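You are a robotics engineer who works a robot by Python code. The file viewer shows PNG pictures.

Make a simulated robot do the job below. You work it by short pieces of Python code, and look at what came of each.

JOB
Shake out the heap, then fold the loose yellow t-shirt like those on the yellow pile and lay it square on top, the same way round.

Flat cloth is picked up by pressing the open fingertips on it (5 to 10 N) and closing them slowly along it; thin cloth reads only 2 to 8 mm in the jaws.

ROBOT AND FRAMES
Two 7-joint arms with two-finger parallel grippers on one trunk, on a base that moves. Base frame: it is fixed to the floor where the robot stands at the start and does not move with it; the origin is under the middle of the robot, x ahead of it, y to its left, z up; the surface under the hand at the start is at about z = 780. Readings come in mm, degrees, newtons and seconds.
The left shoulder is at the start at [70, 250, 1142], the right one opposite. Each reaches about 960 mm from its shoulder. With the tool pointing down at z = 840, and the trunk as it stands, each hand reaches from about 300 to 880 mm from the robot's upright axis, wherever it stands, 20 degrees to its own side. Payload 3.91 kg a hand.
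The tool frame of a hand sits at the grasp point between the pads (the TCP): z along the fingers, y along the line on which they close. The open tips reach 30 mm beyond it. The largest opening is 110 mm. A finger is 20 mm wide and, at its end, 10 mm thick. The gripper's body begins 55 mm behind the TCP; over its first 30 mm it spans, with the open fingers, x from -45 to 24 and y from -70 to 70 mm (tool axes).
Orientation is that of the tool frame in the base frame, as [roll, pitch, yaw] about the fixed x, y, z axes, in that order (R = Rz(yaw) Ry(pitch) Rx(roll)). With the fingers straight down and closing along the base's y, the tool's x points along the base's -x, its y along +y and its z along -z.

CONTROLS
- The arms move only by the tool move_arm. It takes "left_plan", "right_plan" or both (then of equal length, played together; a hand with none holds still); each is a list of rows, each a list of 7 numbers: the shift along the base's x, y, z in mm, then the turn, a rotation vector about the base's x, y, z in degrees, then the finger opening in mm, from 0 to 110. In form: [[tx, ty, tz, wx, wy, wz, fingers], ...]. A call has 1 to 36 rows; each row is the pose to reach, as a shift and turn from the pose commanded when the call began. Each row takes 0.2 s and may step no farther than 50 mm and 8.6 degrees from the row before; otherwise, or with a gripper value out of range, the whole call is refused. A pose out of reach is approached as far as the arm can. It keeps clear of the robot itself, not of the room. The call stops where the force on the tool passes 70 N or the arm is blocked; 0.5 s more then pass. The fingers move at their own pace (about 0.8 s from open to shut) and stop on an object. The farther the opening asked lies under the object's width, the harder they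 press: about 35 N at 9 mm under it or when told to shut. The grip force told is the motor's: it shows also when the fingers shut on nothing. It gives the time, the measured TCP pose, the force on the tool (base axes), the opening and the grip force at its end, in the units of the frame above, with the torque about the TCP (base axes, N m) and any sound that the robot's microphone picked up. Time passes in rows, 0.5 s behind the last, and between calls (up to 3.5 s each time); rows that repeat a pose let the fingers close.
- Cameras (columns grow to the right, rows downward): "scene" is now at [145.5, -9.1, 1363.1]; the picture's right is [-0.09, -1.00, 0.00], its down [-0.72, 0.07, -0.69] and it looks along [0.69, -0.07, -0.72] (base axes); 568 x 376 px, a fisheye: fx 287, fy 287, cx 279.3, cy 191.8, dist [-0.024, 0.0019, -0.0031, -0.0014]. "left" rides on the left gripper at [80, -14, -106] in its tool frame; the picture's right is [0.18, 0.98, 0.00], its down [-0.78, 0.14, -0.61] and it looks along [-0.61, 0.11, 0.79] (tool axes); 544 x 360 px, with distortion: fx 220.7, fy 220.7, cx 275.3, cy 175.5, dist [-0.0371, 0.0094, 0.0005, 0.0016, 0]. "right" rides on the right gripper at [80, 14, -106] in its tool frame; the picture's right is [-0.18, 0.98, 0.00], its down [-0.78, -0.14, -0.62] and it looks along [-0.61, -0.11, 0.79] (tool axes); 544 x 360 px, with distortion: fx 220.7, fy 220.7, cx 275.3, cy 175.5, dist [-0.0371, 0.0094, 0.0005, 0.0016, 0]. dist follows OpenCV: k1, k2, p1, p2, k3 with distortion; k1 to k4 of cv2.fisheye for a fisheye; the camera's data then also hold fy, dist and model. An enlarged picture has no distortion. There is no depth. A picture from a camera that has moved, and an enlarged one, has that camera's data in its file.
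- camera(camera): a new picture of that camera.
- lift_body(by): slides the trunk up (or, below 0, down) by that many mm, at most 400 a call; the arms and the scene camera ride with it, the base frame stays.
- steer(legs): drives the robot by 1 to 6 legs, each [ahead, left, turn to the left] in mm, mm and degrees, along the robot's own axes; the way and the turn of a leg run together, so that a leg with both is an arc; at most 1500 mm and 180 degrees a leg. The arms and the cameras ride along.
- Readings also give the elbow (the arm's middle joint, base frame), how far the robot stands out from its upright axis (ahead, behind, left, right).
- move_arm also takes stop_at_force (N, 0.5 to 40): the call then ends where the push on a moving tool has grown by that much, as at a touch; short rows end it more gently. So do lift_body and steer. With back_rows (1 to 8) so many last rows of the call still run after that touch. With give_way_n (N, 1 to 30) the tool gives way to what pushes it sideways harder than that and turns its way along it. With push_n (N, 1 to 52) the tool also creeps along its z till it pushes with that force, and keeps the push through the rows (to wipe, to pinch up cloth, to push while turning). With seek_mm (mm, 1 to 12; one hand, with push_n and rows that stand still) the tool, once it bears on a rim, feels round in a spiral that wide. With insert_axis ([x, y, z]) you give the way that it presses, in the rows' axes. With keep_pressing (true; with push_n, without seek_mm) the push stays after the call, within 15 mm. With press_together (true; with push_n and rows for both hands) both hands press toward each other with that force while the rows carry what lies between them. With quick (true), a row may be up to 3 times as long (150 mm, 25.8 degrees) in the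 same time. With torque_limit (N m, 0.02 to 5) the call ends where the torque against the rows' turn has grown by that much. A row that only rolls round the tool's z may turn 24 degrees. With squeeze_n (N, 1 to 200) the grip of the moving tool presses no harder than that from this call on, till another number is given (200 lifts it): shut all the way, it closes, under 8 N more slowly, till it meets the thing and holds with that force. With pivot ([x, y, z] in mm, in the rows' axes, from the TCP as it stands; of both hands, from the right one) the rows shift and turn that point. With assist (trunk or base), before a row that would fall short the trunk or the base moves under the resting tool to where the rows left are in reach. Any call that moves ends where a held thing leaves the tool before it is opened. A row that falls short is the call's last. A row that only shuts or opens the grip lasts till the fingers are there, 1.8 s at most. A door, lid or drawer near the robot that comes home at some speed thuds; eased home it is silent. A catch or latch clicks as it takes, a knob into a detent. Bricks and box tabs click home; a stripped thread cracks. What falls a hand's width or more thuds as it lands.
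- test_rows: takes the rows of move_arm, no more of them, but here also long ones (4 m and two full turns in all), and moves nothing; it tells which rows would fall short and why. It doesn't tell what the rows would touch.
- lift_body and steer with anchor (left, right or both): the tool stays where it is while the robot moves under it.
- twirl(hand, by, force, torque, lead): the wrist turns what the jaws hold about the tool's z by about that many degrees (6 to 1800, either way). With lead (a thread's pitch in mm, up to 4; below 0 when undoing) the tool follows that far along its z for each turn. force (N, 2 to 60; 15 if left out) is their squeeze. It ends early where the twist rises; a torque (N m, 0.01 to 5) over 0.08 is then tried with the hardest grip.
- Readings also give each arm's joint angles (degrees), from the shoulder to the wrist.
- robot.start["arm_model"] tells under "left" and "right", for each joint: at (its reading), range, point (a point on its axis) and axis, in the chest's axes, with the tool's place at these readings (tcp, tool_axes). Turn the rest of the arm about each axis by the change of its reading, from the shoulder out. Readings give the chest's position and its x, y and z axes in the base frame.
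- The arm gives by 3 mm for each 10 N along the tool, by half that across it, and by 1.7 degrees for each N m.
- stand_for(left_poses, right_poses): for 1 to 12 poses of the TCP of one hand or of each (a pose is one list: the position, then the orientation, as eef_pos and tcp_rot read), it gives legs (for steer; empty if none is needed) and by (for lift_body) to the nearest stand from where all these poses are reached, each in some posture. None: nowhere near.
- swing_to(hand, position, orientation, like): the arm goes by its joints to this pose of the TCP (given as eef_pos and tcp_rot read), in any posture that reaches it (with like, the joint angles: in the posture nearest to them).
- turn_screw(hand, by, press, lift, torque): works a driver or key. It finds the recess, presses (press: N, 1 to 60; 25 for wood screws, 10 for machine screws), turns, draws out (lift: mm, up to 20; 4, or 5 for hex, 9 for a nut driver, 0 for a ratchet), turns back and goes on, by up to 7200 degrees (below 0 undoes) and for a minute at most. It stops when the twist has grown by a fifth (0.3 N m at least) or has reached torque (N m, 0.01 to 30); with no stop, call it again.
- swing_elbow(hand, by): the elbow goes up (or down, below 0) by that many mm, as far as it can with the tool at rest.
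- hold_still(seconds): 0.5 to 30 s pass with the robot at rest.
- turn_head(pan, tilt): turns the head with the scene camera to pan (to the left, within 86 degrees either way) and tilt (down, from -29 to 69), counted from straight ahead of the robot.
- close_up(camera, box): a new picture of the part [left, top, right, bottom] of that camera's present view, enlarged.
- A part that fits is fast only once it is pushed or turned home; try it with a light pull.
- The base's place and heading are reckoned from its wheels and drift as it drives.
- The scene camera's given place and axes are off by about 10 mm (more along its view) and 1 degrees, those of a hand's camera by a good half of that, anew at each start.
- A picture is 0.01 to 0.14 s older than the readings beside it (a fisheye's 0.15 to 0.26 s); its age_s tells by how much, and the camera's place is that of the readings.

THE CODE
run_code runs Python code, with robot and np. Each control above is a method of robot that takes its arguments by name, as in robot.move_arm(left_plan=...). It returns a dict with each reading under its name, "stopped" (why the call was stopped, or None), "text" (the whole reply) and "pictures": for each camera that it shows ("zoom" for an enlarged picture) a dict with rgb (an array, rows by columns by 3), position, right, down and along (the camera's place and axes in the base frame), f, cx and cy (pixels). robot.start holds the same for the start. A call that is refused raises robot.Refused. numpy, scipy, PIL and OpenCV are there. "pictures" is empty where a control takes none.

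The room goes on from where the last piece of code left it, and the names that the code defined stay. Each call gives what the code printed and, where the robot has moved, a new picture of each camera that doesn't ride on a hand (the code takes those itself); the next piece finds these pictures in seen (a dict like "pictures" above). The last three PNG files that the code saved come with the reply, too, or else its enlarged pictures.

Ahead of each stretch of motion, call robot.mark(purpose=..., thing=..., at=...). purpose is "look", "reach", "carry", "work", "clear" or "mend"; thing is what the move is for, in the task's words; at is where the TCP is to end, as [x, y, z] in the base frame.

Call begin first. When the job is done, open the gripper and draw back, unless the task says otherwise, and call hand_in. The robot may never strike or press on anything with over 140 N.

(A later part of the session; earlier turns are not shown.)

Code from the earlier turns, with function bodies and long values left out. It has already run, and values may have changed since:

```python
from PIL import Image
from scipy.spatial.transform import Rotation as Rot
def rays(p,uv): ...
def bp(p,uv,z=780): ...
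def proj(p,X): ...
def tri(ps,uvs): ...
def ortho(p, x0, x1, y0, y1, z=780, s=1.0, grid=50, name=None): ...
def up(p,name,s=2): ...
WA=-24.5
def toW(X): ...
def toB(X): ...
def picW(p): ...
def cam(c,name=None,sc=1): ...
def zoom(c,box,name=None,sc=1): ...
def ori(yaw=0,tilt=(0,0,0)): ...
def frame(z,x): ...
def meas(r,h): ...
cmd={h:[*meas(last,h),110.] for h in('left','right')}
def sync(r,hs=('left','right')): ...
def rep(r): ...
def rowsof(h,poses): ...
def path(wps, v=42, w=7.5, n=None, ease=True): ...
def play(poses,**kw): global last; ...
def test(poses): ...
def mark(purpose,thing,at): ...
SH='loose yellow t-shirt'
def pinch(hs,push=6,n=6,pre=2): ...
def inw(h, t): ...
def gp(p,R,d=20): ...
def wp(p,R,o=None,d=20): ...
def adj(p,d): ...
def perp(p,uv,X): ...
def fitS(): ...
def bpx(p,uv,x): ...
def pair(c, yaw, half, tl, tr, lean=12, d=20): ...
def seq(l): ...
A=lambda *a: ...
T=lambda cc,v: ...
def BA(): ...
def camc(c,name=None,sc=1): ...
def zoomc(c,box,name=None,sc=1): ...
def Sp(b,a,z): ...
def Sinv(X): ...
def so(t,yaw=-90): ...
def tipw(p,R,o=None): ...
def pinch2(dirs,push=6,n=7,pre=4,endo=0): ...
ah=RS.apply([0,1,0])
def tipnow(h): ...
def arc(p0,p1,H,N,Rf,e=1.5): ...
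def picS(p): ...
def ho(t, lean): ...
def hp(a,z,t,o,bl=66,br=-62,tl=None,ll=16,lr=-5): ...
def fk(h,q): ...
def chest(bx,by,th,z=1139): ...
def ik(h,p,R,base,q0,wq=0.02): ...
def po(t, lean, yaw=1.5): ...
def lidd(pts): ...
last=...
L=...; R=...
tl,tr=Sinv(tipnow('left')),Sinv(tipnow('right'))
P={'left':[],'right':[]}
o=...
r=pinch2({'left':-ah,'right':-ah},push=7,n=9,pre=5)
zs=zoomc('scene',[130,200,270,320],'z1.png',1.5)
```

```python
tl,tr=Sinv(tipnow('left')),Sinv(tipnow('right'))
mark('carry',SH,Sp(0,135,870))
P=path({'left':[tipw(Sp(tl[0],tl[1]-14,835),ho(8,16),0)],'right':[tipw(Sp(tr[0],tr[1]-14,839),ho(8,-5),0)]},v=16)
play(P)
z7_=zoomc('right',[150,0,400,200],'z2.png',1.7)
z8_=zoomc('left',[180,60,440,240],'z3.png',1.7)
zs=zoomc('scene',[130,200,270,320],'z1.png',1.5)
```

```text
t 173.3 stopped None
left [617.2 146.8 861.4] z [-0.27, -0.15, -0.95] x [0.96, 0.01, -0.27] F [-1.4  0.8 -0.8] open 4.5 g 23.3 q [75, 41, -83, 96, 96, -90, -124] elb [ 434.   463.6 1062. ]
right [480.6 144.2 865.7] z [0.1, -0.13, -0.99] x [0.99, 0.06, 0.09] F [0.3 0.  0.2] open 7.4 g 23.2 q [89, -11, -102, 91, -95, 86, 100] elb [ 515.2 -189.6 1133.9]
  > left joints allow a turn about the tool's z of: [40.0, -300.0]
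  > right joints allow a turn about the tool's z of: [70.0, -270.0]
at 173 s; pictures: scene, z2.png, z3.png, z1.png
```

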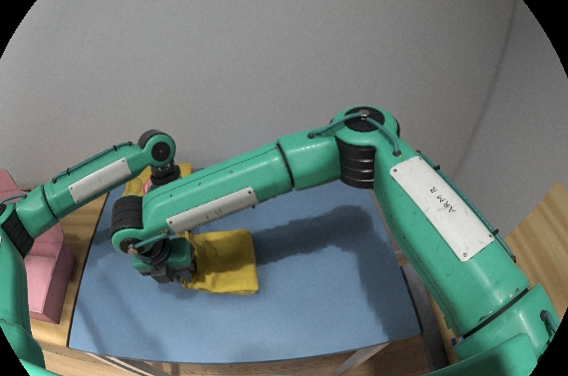

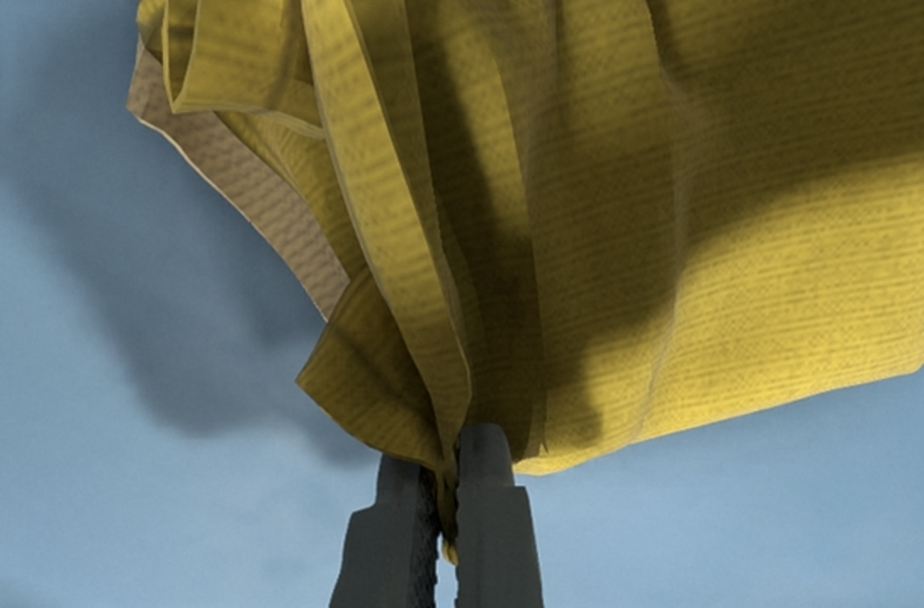

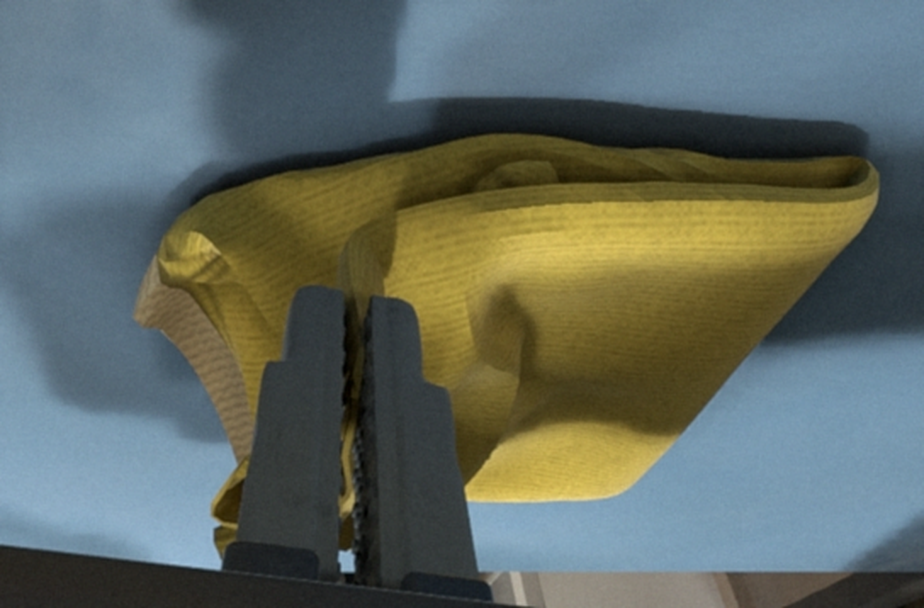

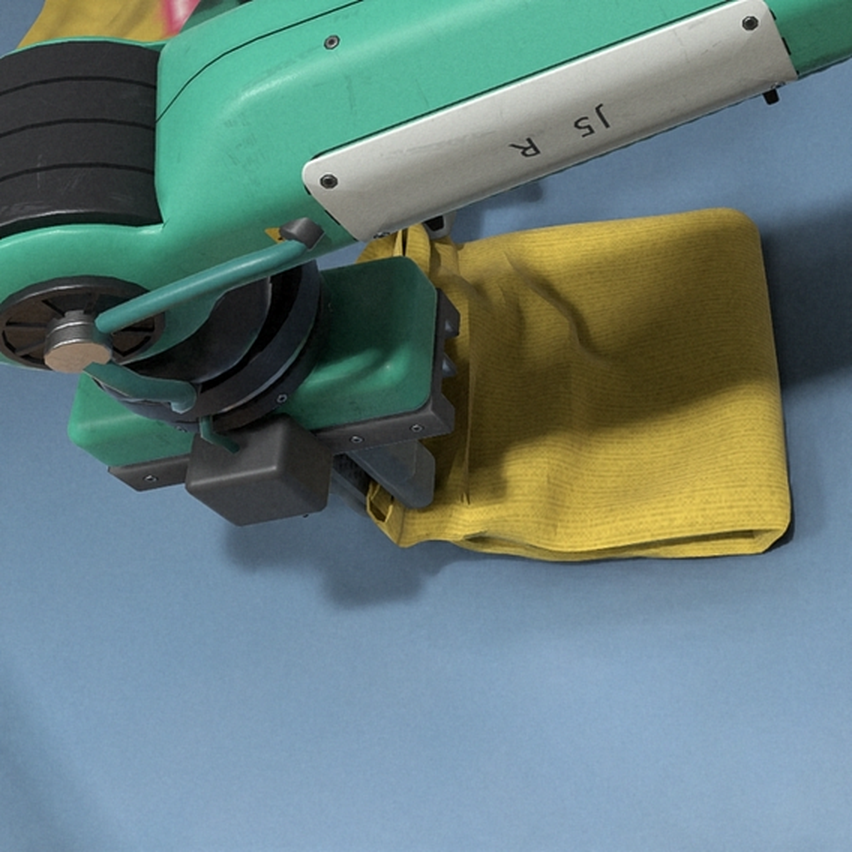

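```python
sync(last)
mark('mend',SH,Sp(62,186,835))
P=path({'left':[tipw(Sp(60,164,803),ho(14,4),0)],'right':[tipw(Sp(-66,161,797),ho(8,-16),0)]},v=14)
rr=P['right'][-1]
for f,o,z in((0.2,12,804),(0.45,28,806),(0.75,46,809),(1,62,810),(1,62,808)):
    P['left'].append(tipw(Sp(60,164+(186-164)*f,z),ho(14,4),o)); P['right'].append(rr)
r=test(P)
if 'every row' in r['text']:
    play(P)
    L=camc('left')
    z7_=zoomc('right',[130,0,400,200],'z2.png',1.7)
    z8_=zoomc('left',[170,80,420,230],'z3.png',1.7)
    ortho(picS(L),-100,120,60,260,z=788,s=3.5,grid=20,name='o1.png')
```

```text
10 rows; every row is in reach
t 175.6 stopped None
left [607.7 195.8 837. ] z [-0.05, -0.25, -0.97] x [1.0, 0.03, -0.06] F [-0.8  0.4 -0.2] open 62.0 g 0.2 q [71, 53, -82, 105, 88, -76, -127] elb [ 375.6  521.9 1058.9]
right [472.7 160.8 826.1] z [0.28, -0.12, -0.95] x [0.96, 0.08, 0.27] F [ 0.3 -0.3  0.7] open 7.4 g 23.1 q [89, -16, -109, 92, -106, 84, 107] elb [ 505.3 -157.7 1126.1]
  > left joints allow a turn about the tool's z of: [40.0, -300.0]
  > right joints allow a turn about the tool's z of: [80.0, -280.0]
at 176 s; pictures: scene, z2.png, z3.png, o1.png
```

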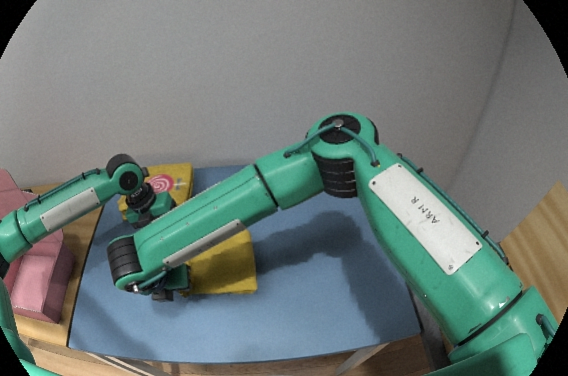

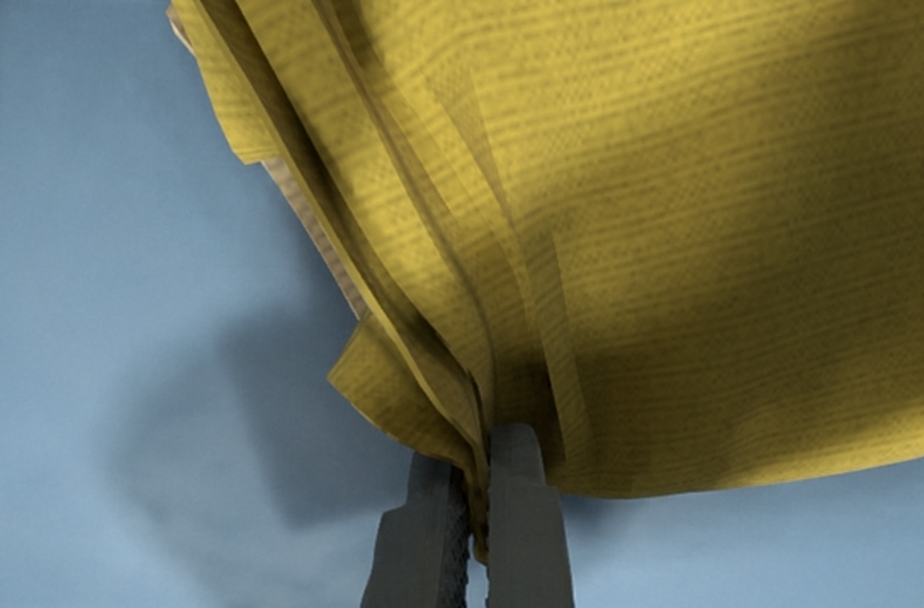

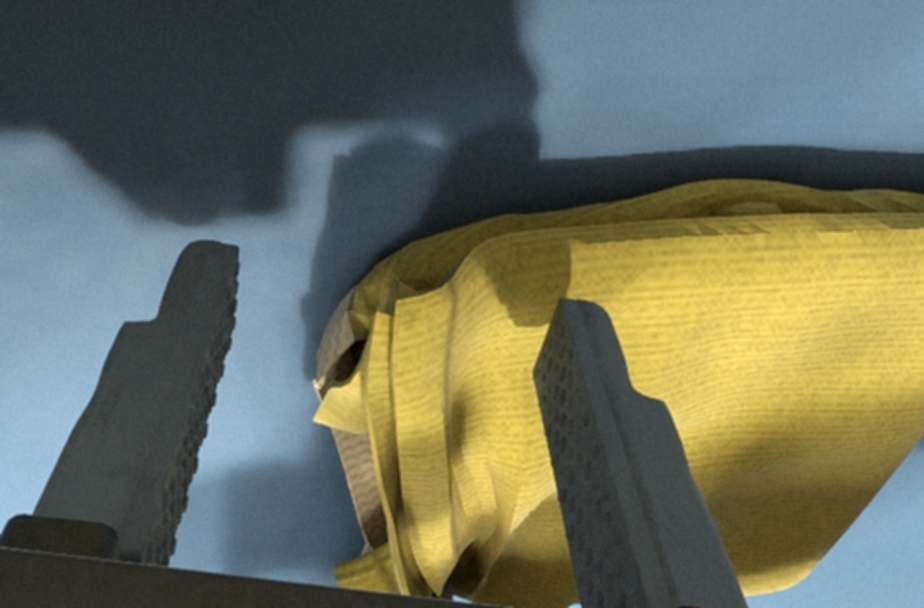

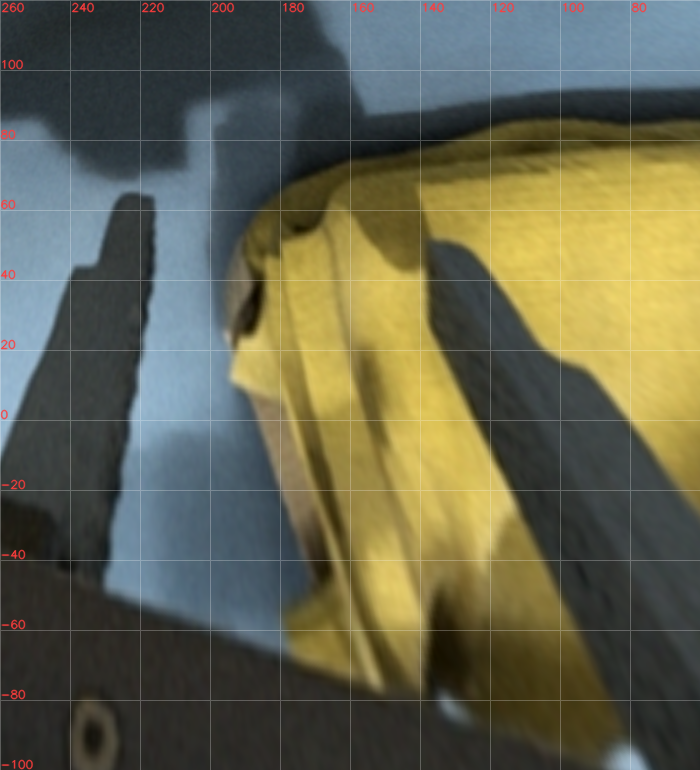

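```python
mark('mend',SH,Sp(58,160,815))
play(path({'left':[tipw(Sp(57,181,792),ho(14,3),58)]},v=8))
r=pinch2({'left':-ah},push=7,n=9,pre=5)
z7_=zoomc('right',[130,0,400,200],'z2.png',1.7)
z8_=zoomc('left',[170,80,420,230],'z3.png',1.7)
print(Sinv(tipnow('left')),Sinv(tipnow('right')))
```

```text
t 176.8 stopped None
left [604.9 191.4 820.4] z [-0.04, -0.25, -0.97] x [1.0, 0.03, -0.05] F [-0.5  0.3 -0.1] open 59.0 g 0.1 q [69, 53, -83, 106, 86, -74, -126] elb [ 374.3  519.9 1051. ]
right [472.7 160.7 826. ] z [0.28, -0.12, -0.95] x [0.96, 0.08, 0.27] F [ 0.3 -0.2  0.7] open 7.4 g 23.3 q [89, -16, -109, 92, -106, 84, 107] elb [ 506.1 -157.4 1126. ]
  > left joints allow a turn about the tool's z of: [40.0, -300.0]
t 180.3 stopped None
left [606.4 161.5 811.6] z [-0.04, -0.25, -0.97] x [1.0, 0.04, -0.05] F [-0.9  1.2  7. ] open 6.0 g 26.9 q [68, 49, -83, 105, 83, -74, -123] elb [ 391.1  502.4 1040.9]
right [472.5 160.7 826.1] z [0.28, -0.12, -0.95] x [0.96, 0.08, 0.27] F [ 0.5 -0.2  0.5] open 7.4 g 23.4 q [89, -16, -109, 92, -106, 84, 107] elb [ 506.1 -157.4 1126. ]
  > left joints allow a turn about the tool's z of: [50.0, -300.0]
[ 57.3 151.4 782.5] [-66. 161. 797.]
at 180 s; pictures: scene, z2.png, z3.png
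```

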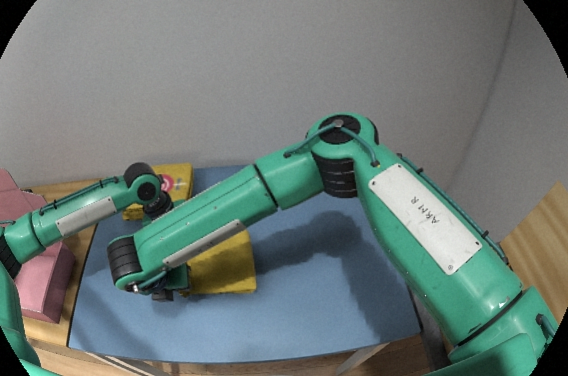

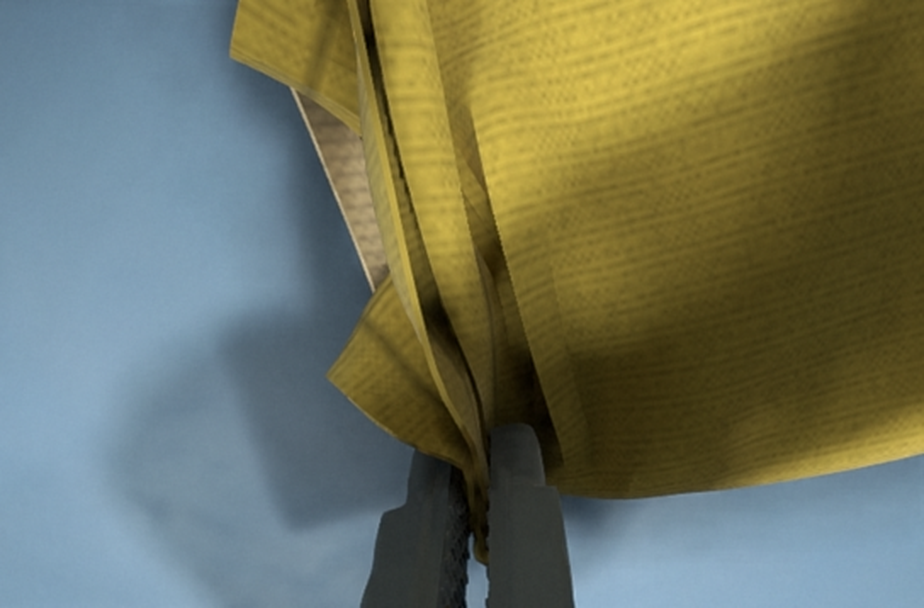

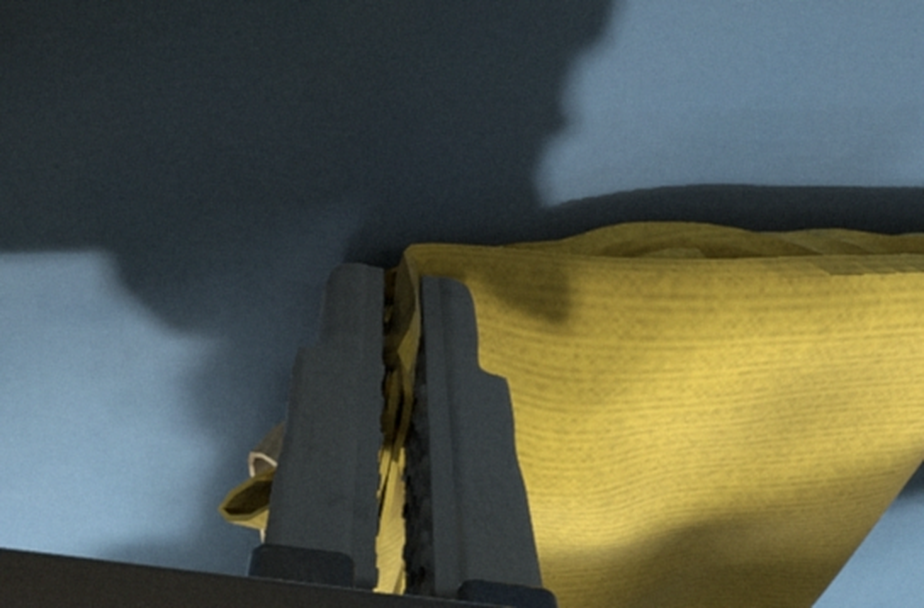

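```python
mark('carry',SH,Sp(0,130,885))
P=path({'left':[tipw(Sp(58,130,853),ho(6,8),0)],'right':[tipw(Sp(-67,136,858),ho(6,-11),0)]},v=18)
play(P)
z7_=zoomc('right',[130,0,400,200],'z2.png',1.7)
z8_=zoomc('left',[170,60,440,240],'z3.png',1.7)
zs=zoomc('scene',[130,200,270,320],'z1.png',1.5)
```

```text
t 182.0 stopped None
left [609.6 136.5 879.9] z [-0.13, -0.11, -0.98] x [0.99, 0.04, -0.14] F [-1.2  0.1 -0.5] open 5.9 g 26.5 q [76, 42, -82, 103, 89, -89, -117] elb [ 431.4  469.3 1069.9]
right [475.2 135.2 887.4] z [0.2, -0.1, -0.98] x [0.98, 0.07, 0.19] F [0.6 0.3 0. ] open 7.4 g 23.3 q [92, -10, -102, 98, -99, 86, 104] elb [ 517.  -200.8 1154.1]
  > left joints allow a turn about the tool's z of: [50.0, -290.0]
  > right joints allow a turn about the tool's z of: [80.0, -270.0]
at 182 s; pictures: scene, z2.png, z3.png, z1.png
```

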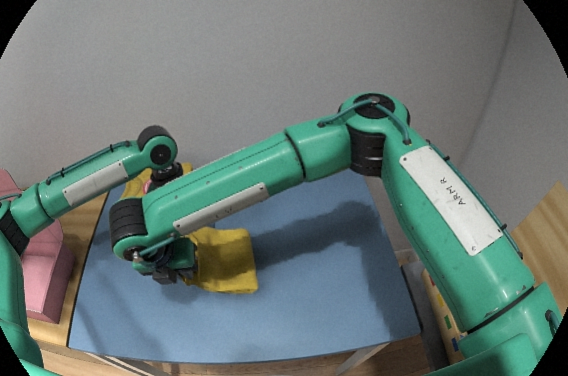

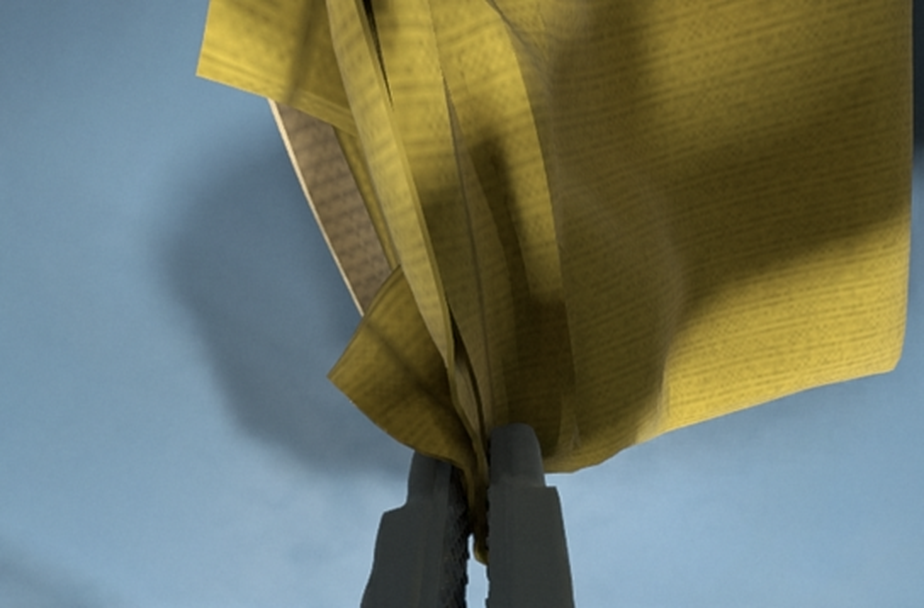

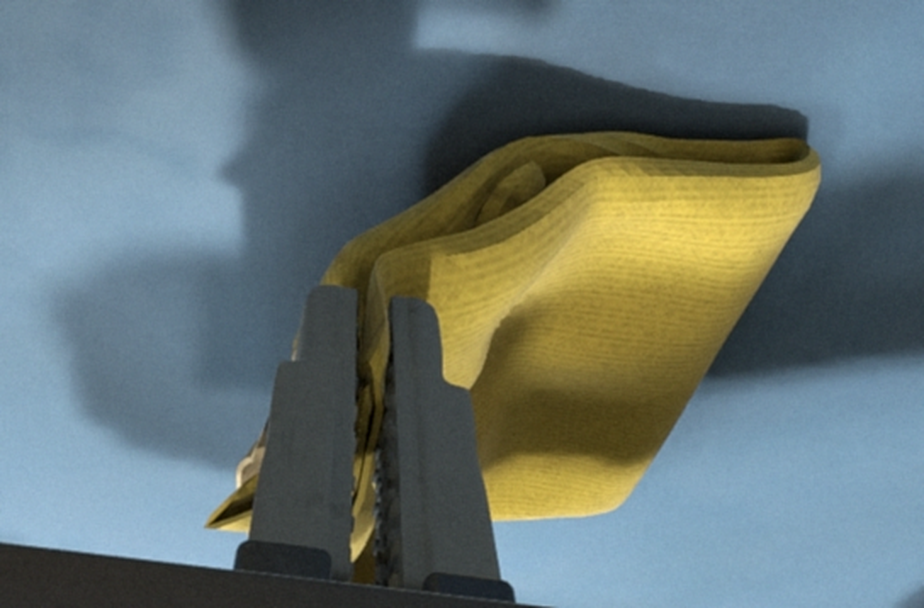

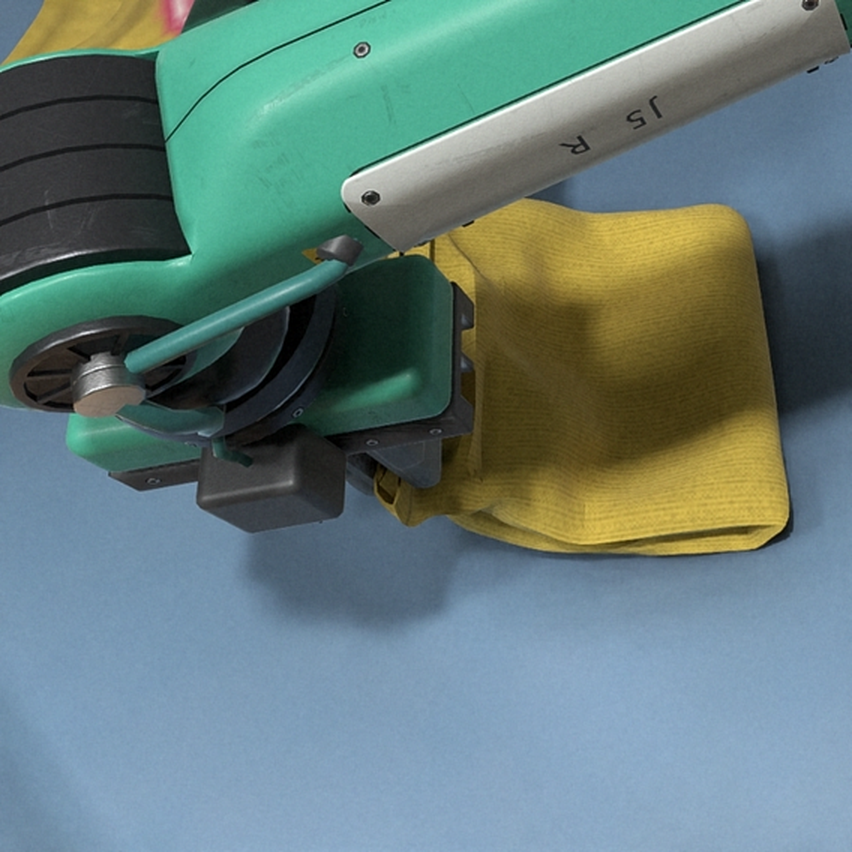

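```python
sync(last)
def pk(c,yaw,t=0,ll=10,lr=-9,o=0,half=62.5,tr=None):
    Rz=Rot.from_euler('z',yaw,degrees=True); out={}
    for h,b,a,le,tt in(('left',half,-3,ll,t),('right',-half,3,lr,t if tr is None else tr)):
        R_=Rz*Rot.from_euler('x',-tt,degrees=True)*Rot.from_euler('y',le,degrees=True)*ori(-180)
        out[h]=tipw(np.array(c,float)+Rz.apply([b,a,0]),R_,o)
    return out
print(pk(Sp(-4.5,133,855),3,6,8,-11)['left'][0],cmd['left'][0])
c1=Sp(-4.5,70,925);c2=Sp(-4.5,5,985);c3=A(556,-20,1025);c4_=A(596,-205,1035)
W_=[pk(c1,3,3),pk(c2,3,0),pk(c3,8,0)]
for f in(0.25,0.5,0.75,1): W_.append(pk(c3+(c4_-c3)*f,8+(135.5-8)*f,0,12,-8))
P=path(seq(W_),v=32,w=7)
r=test(P)
```

```text
[611.1 136.2 884.5] [609.6 136.5 879.9]
27 rows; every row is in reach
at 182 s; pictures: scene
```

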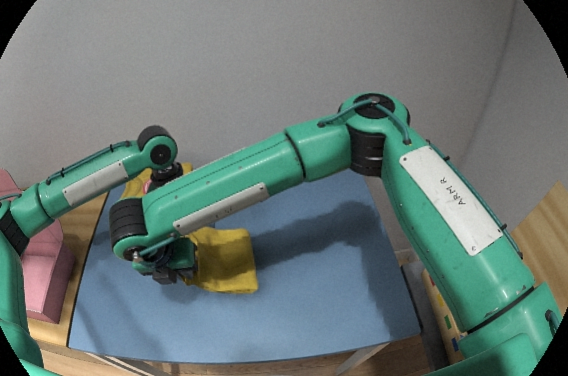

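```python
mark('carry',SH,c4_+[0,0,30])
play(P)
zs=zoomc('scene',[270,110,470,310],'z1.png',1.6)
R=camc('right','r.png',1.4);L=camc('left','l.png',1.4)
```

```text
t 188.7 stopped None
left [ 550.  -155.  1063.7] z [0.14, -0.15, -0.98] x [-0.7, 0.69, -0.21] F [-0.3  0.2 -0.7] open 5.6 g 25.4 q [104, 7, -88, 100, 95, -83, 49] elb [ 516.8  245.4 1239.9]
right [ 642.2 -253.6 1064.8] z [-0.1, 0.09, -0.99] x [-0.7, 0.7, 0.14] F [-0.2  0.  -0.2] open 7.0 g 22.2 q [94, 44, -78, 97, -78, 103, -80] elb [ 426.6 -547.4 1164.9]
  > left joints allow a turn about the tool's z of: [220.0, -120.0]
  > right joints allow a turn about the tool's z of: [260.0, -90.0]
at 189 s; pictures: scene, z1.png, r.png, l.png
```

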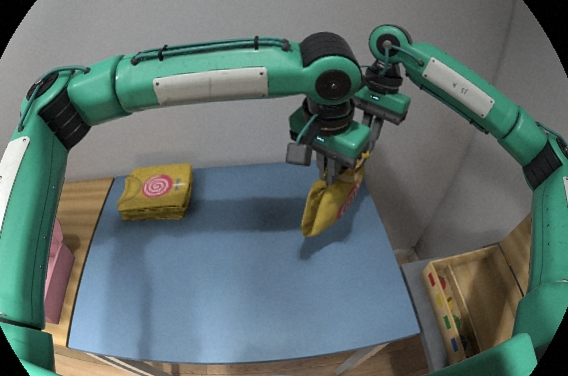

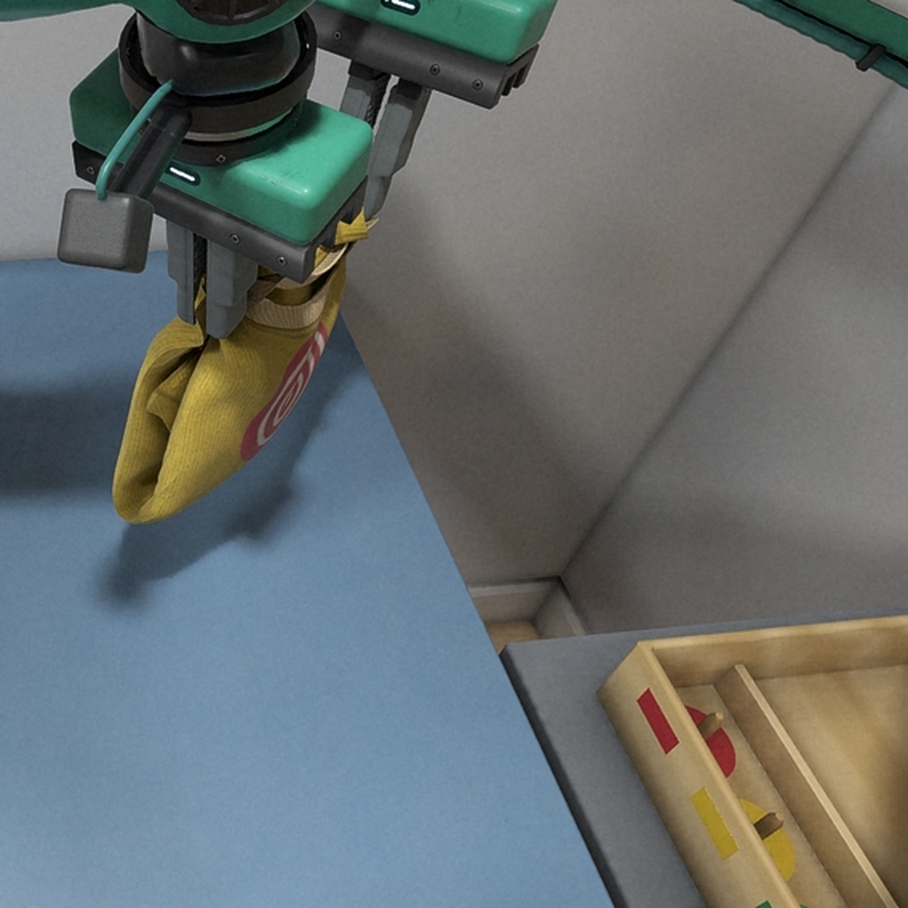

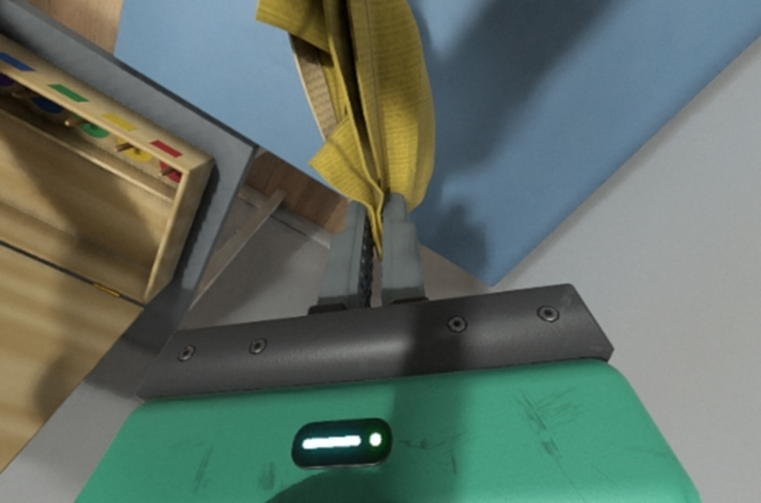

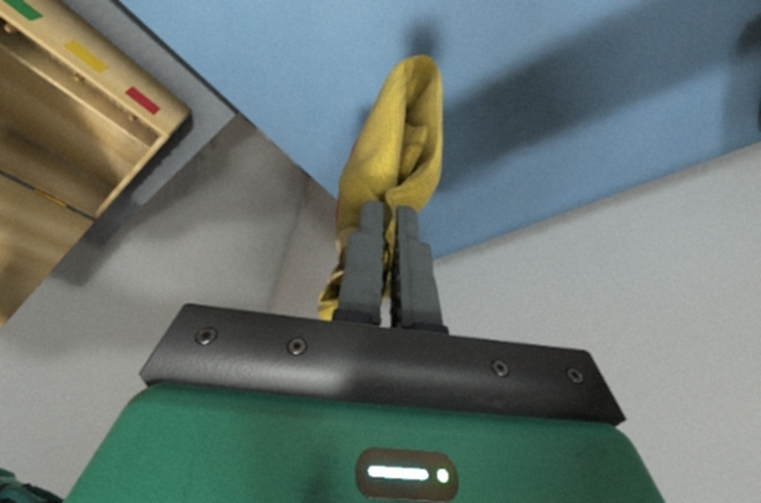

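```python
zP0=zoomc('scene',[108,148,204,234])
th=np.radians(46)
V=np.array([[np.sin(th)/th,-(1-np.cos(th))/th],[(1-np.cos(th))/th,np.sin(th)/th]])
al=np.linalg.solve(V,A(54,-9))
mark('carry',SH,[612,225,1065])
r=robot.steer(legs=[[float(al[0]),float(al[1]),46]]); last=r; sync(r); rep(r)
BASE=(*toW(r['robot x, y, heading'][:2]+[0])[:2],r['robot x, y, heading'][2]-WA); print(BASE)
S=camc('scene'); uv=proj(S,[775,265,833])[0]; print(uv)
zP1=zoomc('scene',[uv[0]-65,uv[1]-65,uv[0]+65,uv[1]+65],'z1.png',1.4)
R=camc('right');L=camc('left','l.png',1.4)
Image.fromarray(np.hstack([ortho(p,660,900,130,420,z=833,s=2,grid=20) for p in(zP0,L)])).save('o1.png')
```

```text
t 191.7 stopped None
left [ 541.6  225.1 1064.2] z [0.21, -0.0, -0.98] x [-0.98, -0.02, -0.21] F [-0.1  0.3 -0.5] open 5.5 g 25.5 q [104, 7, -88, 100, 96, -83, 49] elb [ 231.8  480.4 1239.9]
right [ 677.   222.2 1064.7] z [-0.14, -0.0, -0.99] x [-0.99, -0.02, 0.14] F [-0.1  0.3  0. ] open 6.8 g 21.2 q [94, 44, -78, 97, -78, 103, -80] elb [ 737.9 -136.2 1165.1]
(np.float64(110.26432812320027), np.float64(-44.69874655445299), 45.6)
[354.7 184.4]
at 193 s; pictures: scene, z1.png, l.png, o1.png
```

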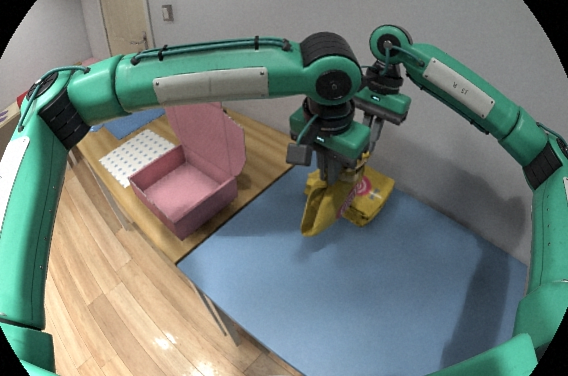

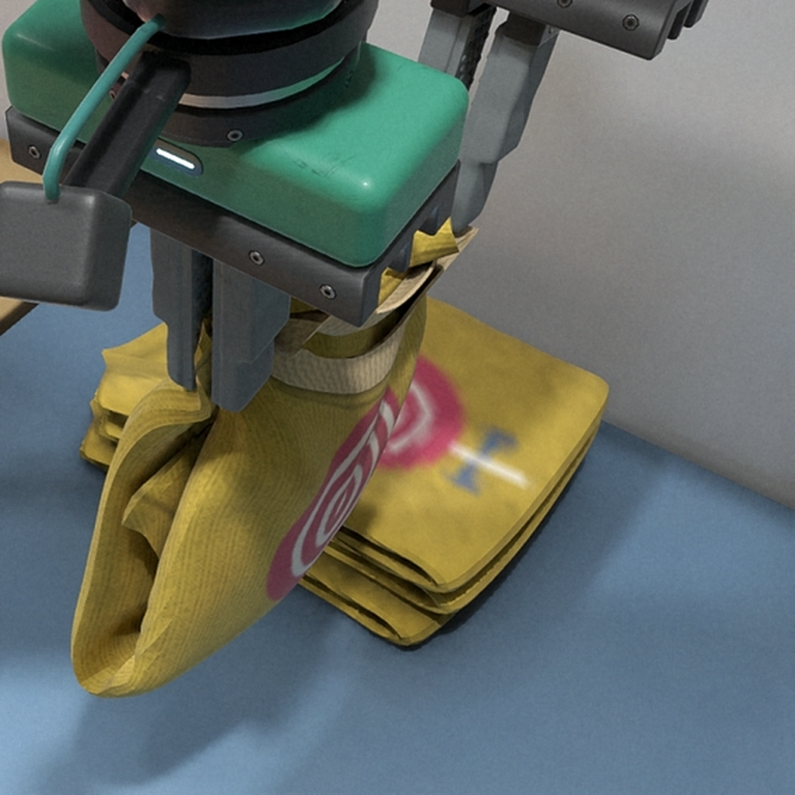

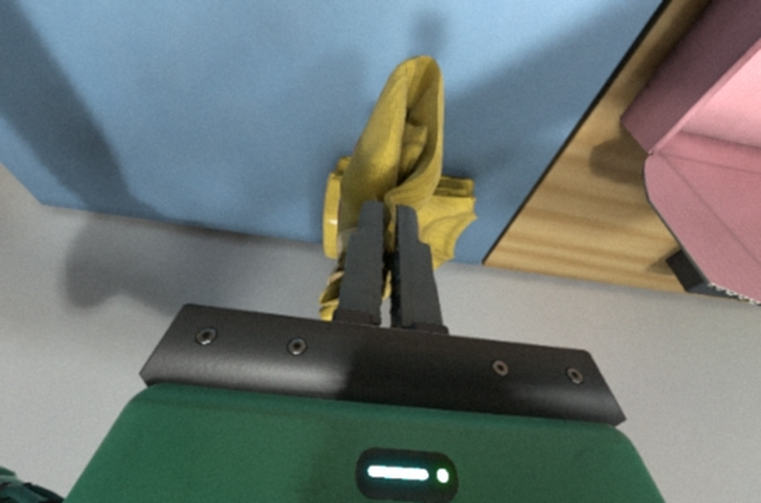

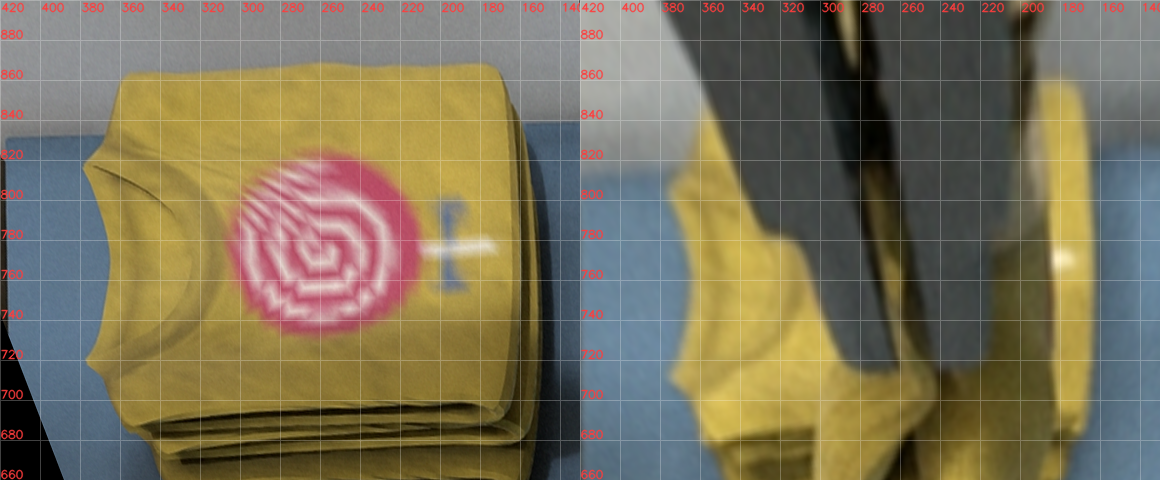

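```python
ortho(zP1,660,900,130,420,z=833,s=2.5,grid=20,name='o1.png')
YW=182
def lay(x0=779,x1=773,y1=328):
    return [pk([x0,150,992],YW,0,13,-7),pk([x0-2,205,965],YW,0,13,-7),pk([(x0+x1)/2,255,917],YW,-2,14,-6),pk([x1+1,y1-28,875],YW,-3,14,-6),pk([x1,y1,852],YW,-4,14,-6,tr=-6)]
P=path(seq([pk([779,148,1025],YW,0,13,-7)]+lay()+[pk([773,365,860],YW,-4,14,-6,tr=-6)]),v=25)
r=test(P)
P=path(seq([pk([700,172,1038],YW,0,13,-7),pk([779,148,1020],YW,0,13,-7)]),v=28)
r=test(P)
if 'every row' in r['text']:
    mark('carry',SH,[779,148,1050])
    play(P)
    R=camc('right','r.png',1.4);L=camc('left','l.png',1.4)
    S=camc('scene')
    zP2=zoomc('scene',[295,110,435,250])
    Image.fromarray(np.hstack([ortho(p,660,900,130,420,z=833,s=1.8,grid=20) for p in(zP2,L,R)])).save('o1.png')
```

```text
21 rows; every row is in reach
8 rows; every row is in reach
t 194.9 stopped None
left [ 709.2  149.  1049.3] z [0.22, 0.01, -0.97] x [-0.97, -0.03, -0.22] F [ 0.3  0.3 -0.2] open 5.5 g 25.2 q [102, -19, -89, 60, 93, -82, 36] elb [ 344.3  337.  1216. ]
right [ 845.7  147.6 1049.5] z [-0.13, -0.01, -0.99] x [-0.99, -0.03, 0.13] F [-0.2  0.7 -0.6] open 6.8 g 20.6 q [93, 52, -79, 79, -84, 105, -107] elb [ 739.3 -191.7 1159. ]
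  > left joints allow a turn about the tool's z of: [200.0, -130.0]
  > right joints allow a turn about the tool's z of: [280.0, -60.0]
at 197 s; pictures: scene, r.png, l.png, o1.png
```

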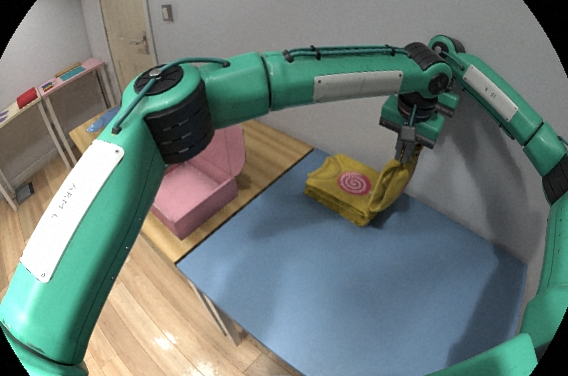

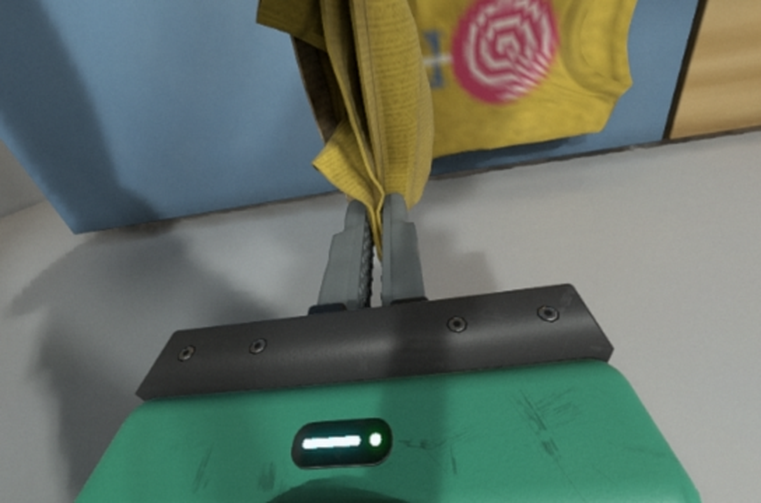

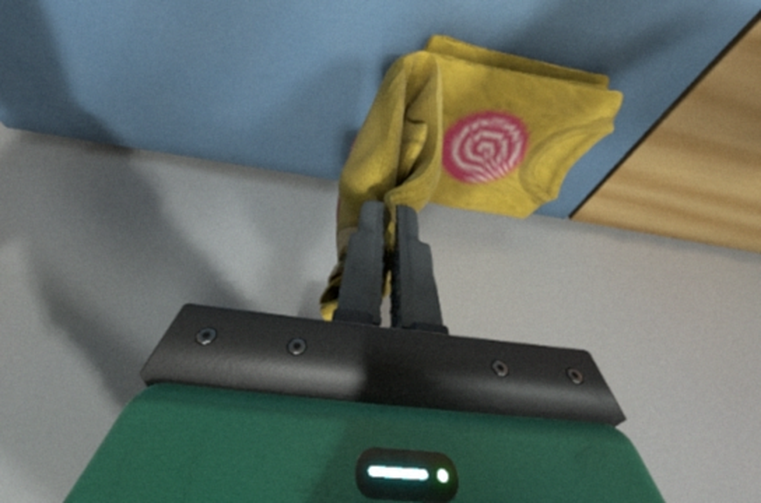

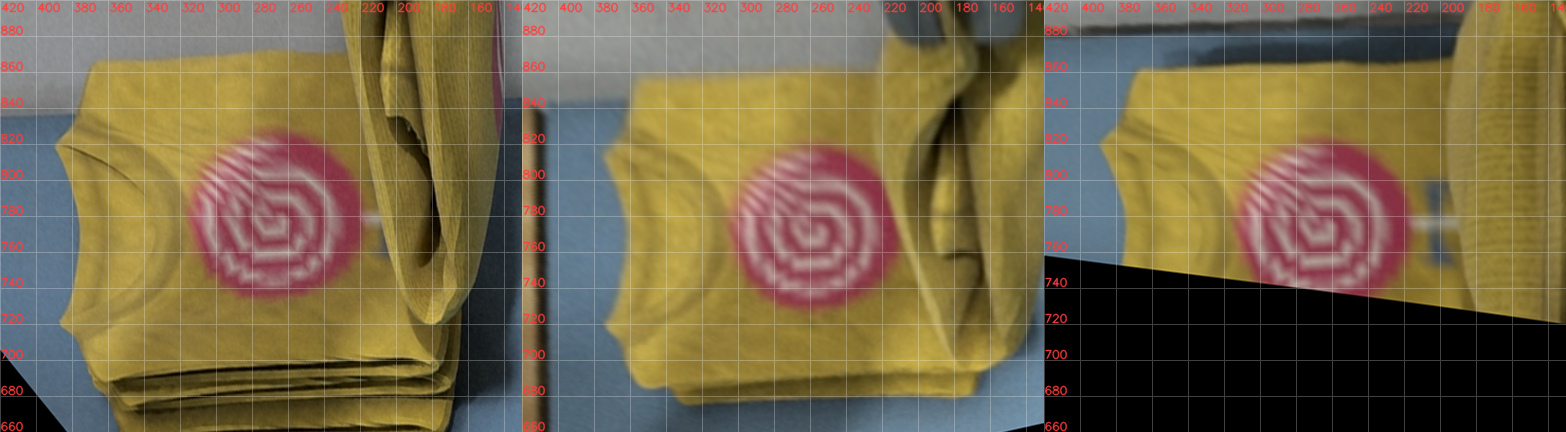

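```python
zq_=zoomc('scene',[350,150,430,230],'z1.png',1.4)
zl_=zoomc('left',[230,10,350,150],'z2.png',1.7)
```

```text
at 197 s; pictures: z1.png, z2.png
```

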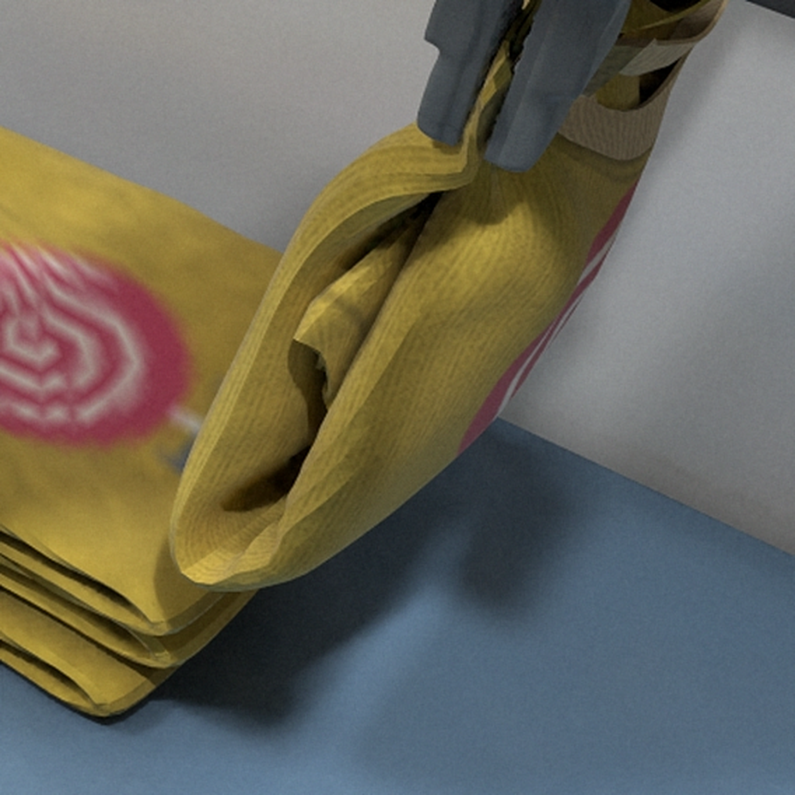

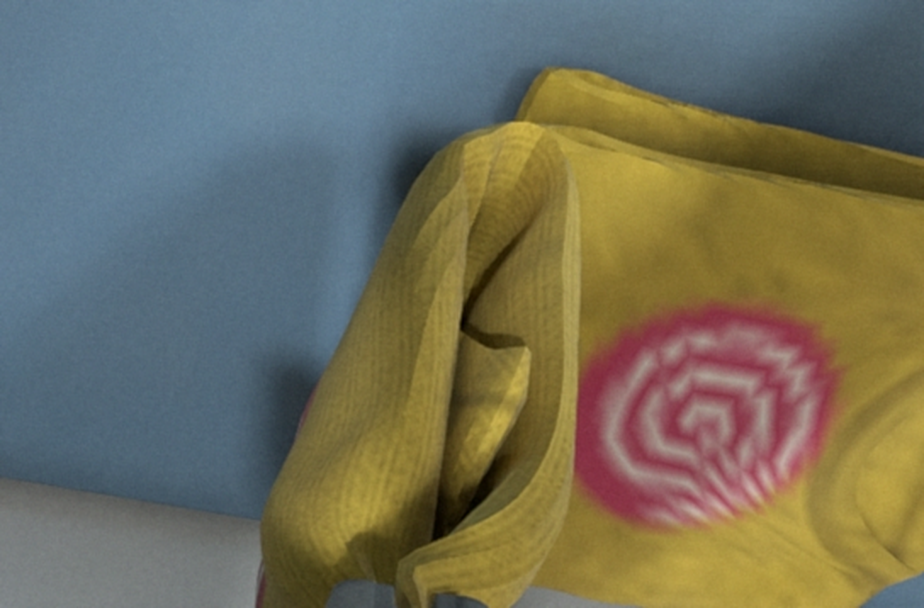

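```python
for k,a,b in(('bottom',(200,585),(520,123)),('sleeve tip',(293,340),(528,348)),('spiral',(35,348),(708,420)),('pile base corner',(105,715),(548,68))):
    print(k,tri([zq_,zl_],[A(*a)/1.4,A(*b)/1.7]))
```

```text
bottom (array([682.3, 165.3, 873.9]), [2.8, 2.8])
sleeve tip (array([693.7, 168.4, 957.2]), [2.8, 2.8])
spiral (array([768.3, 261.3, 838.1]), [2.7, 2.7])
pile base corner (array([691.5, 179.6, 792.4]), [3.1, 3.1])
at 197 s; pictures: none, as the robot has not moved
```

```python
sync(last)
def pk2(c,t=0,ll=14,lr=-6,o=0,da=4,tr=None,dz=0):
    Rz=Rot.from_euler('z',YW,degrees=True); out={}
    for h,b,a,le,tt,z in(('left',62.5,da,ll,t,-dz),('right',-62.5,-da,lr,t if tr is None else tr,dz)):
        R_=Rz*Rot.from_euler('x',-tt,degrees=True)*Rot.from_euler('y',le,degrees=True)*ori(-180)
        out[h]=tipw(np.array(c,float)+Rz.apply([b,a,z]),R_,o)
    return out
PA=path(seq([pk2([782,124,1005],0,13,-7,da=0,dz=2),pk2([782,128,975],0,13,-7,da=0,dz=3),pk2([780,200,960],0,13,-7,da=1,dz=3),pk2([778,255,917],-2,da=2,dz=2)]),v=20)
r=test(PA)
if 'every row' in r['text']:
    mark('carry',SH,[775,328,880])
    play(PA)
    L=camc('left','l.png',1.4);R=camc('right','r.png',1.4)
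    zq_=zoomc('scene',[300,130,420,240],'z1.png',1.5)
```

```text
12 rows; every row is in reach
t 199.6 stopped None
left [708.7 251.3 943.1] z [0.24, -0.02, -0.97] x [-0.97, -0.05, -0.24] F [ 0.1 -0.5  0. ] open 5.5 g 25.7 q [92, -10, -95, 63, 89, -73, 30] elb [ 318.6  401.2 1155. ]
right [843.7 259.9 948.4] z [-0.1, -0.03, -0.99] x [-0.99, -0.03, 0.1] F [-0.3  0.4 -0.2] open 6.9 g 21.1 q [86, 36, -83, 64, -90, 97, -109] elb [ 731.   -84.4 1123. ]
  > left joints allow a turn about the tool's z of: [200.0, -140.0]
  > right joints allow a turn about the tool's z of: [280.0, -60.0]
at 200 s; pictures: scene, l.png, r.png, z1.png
```

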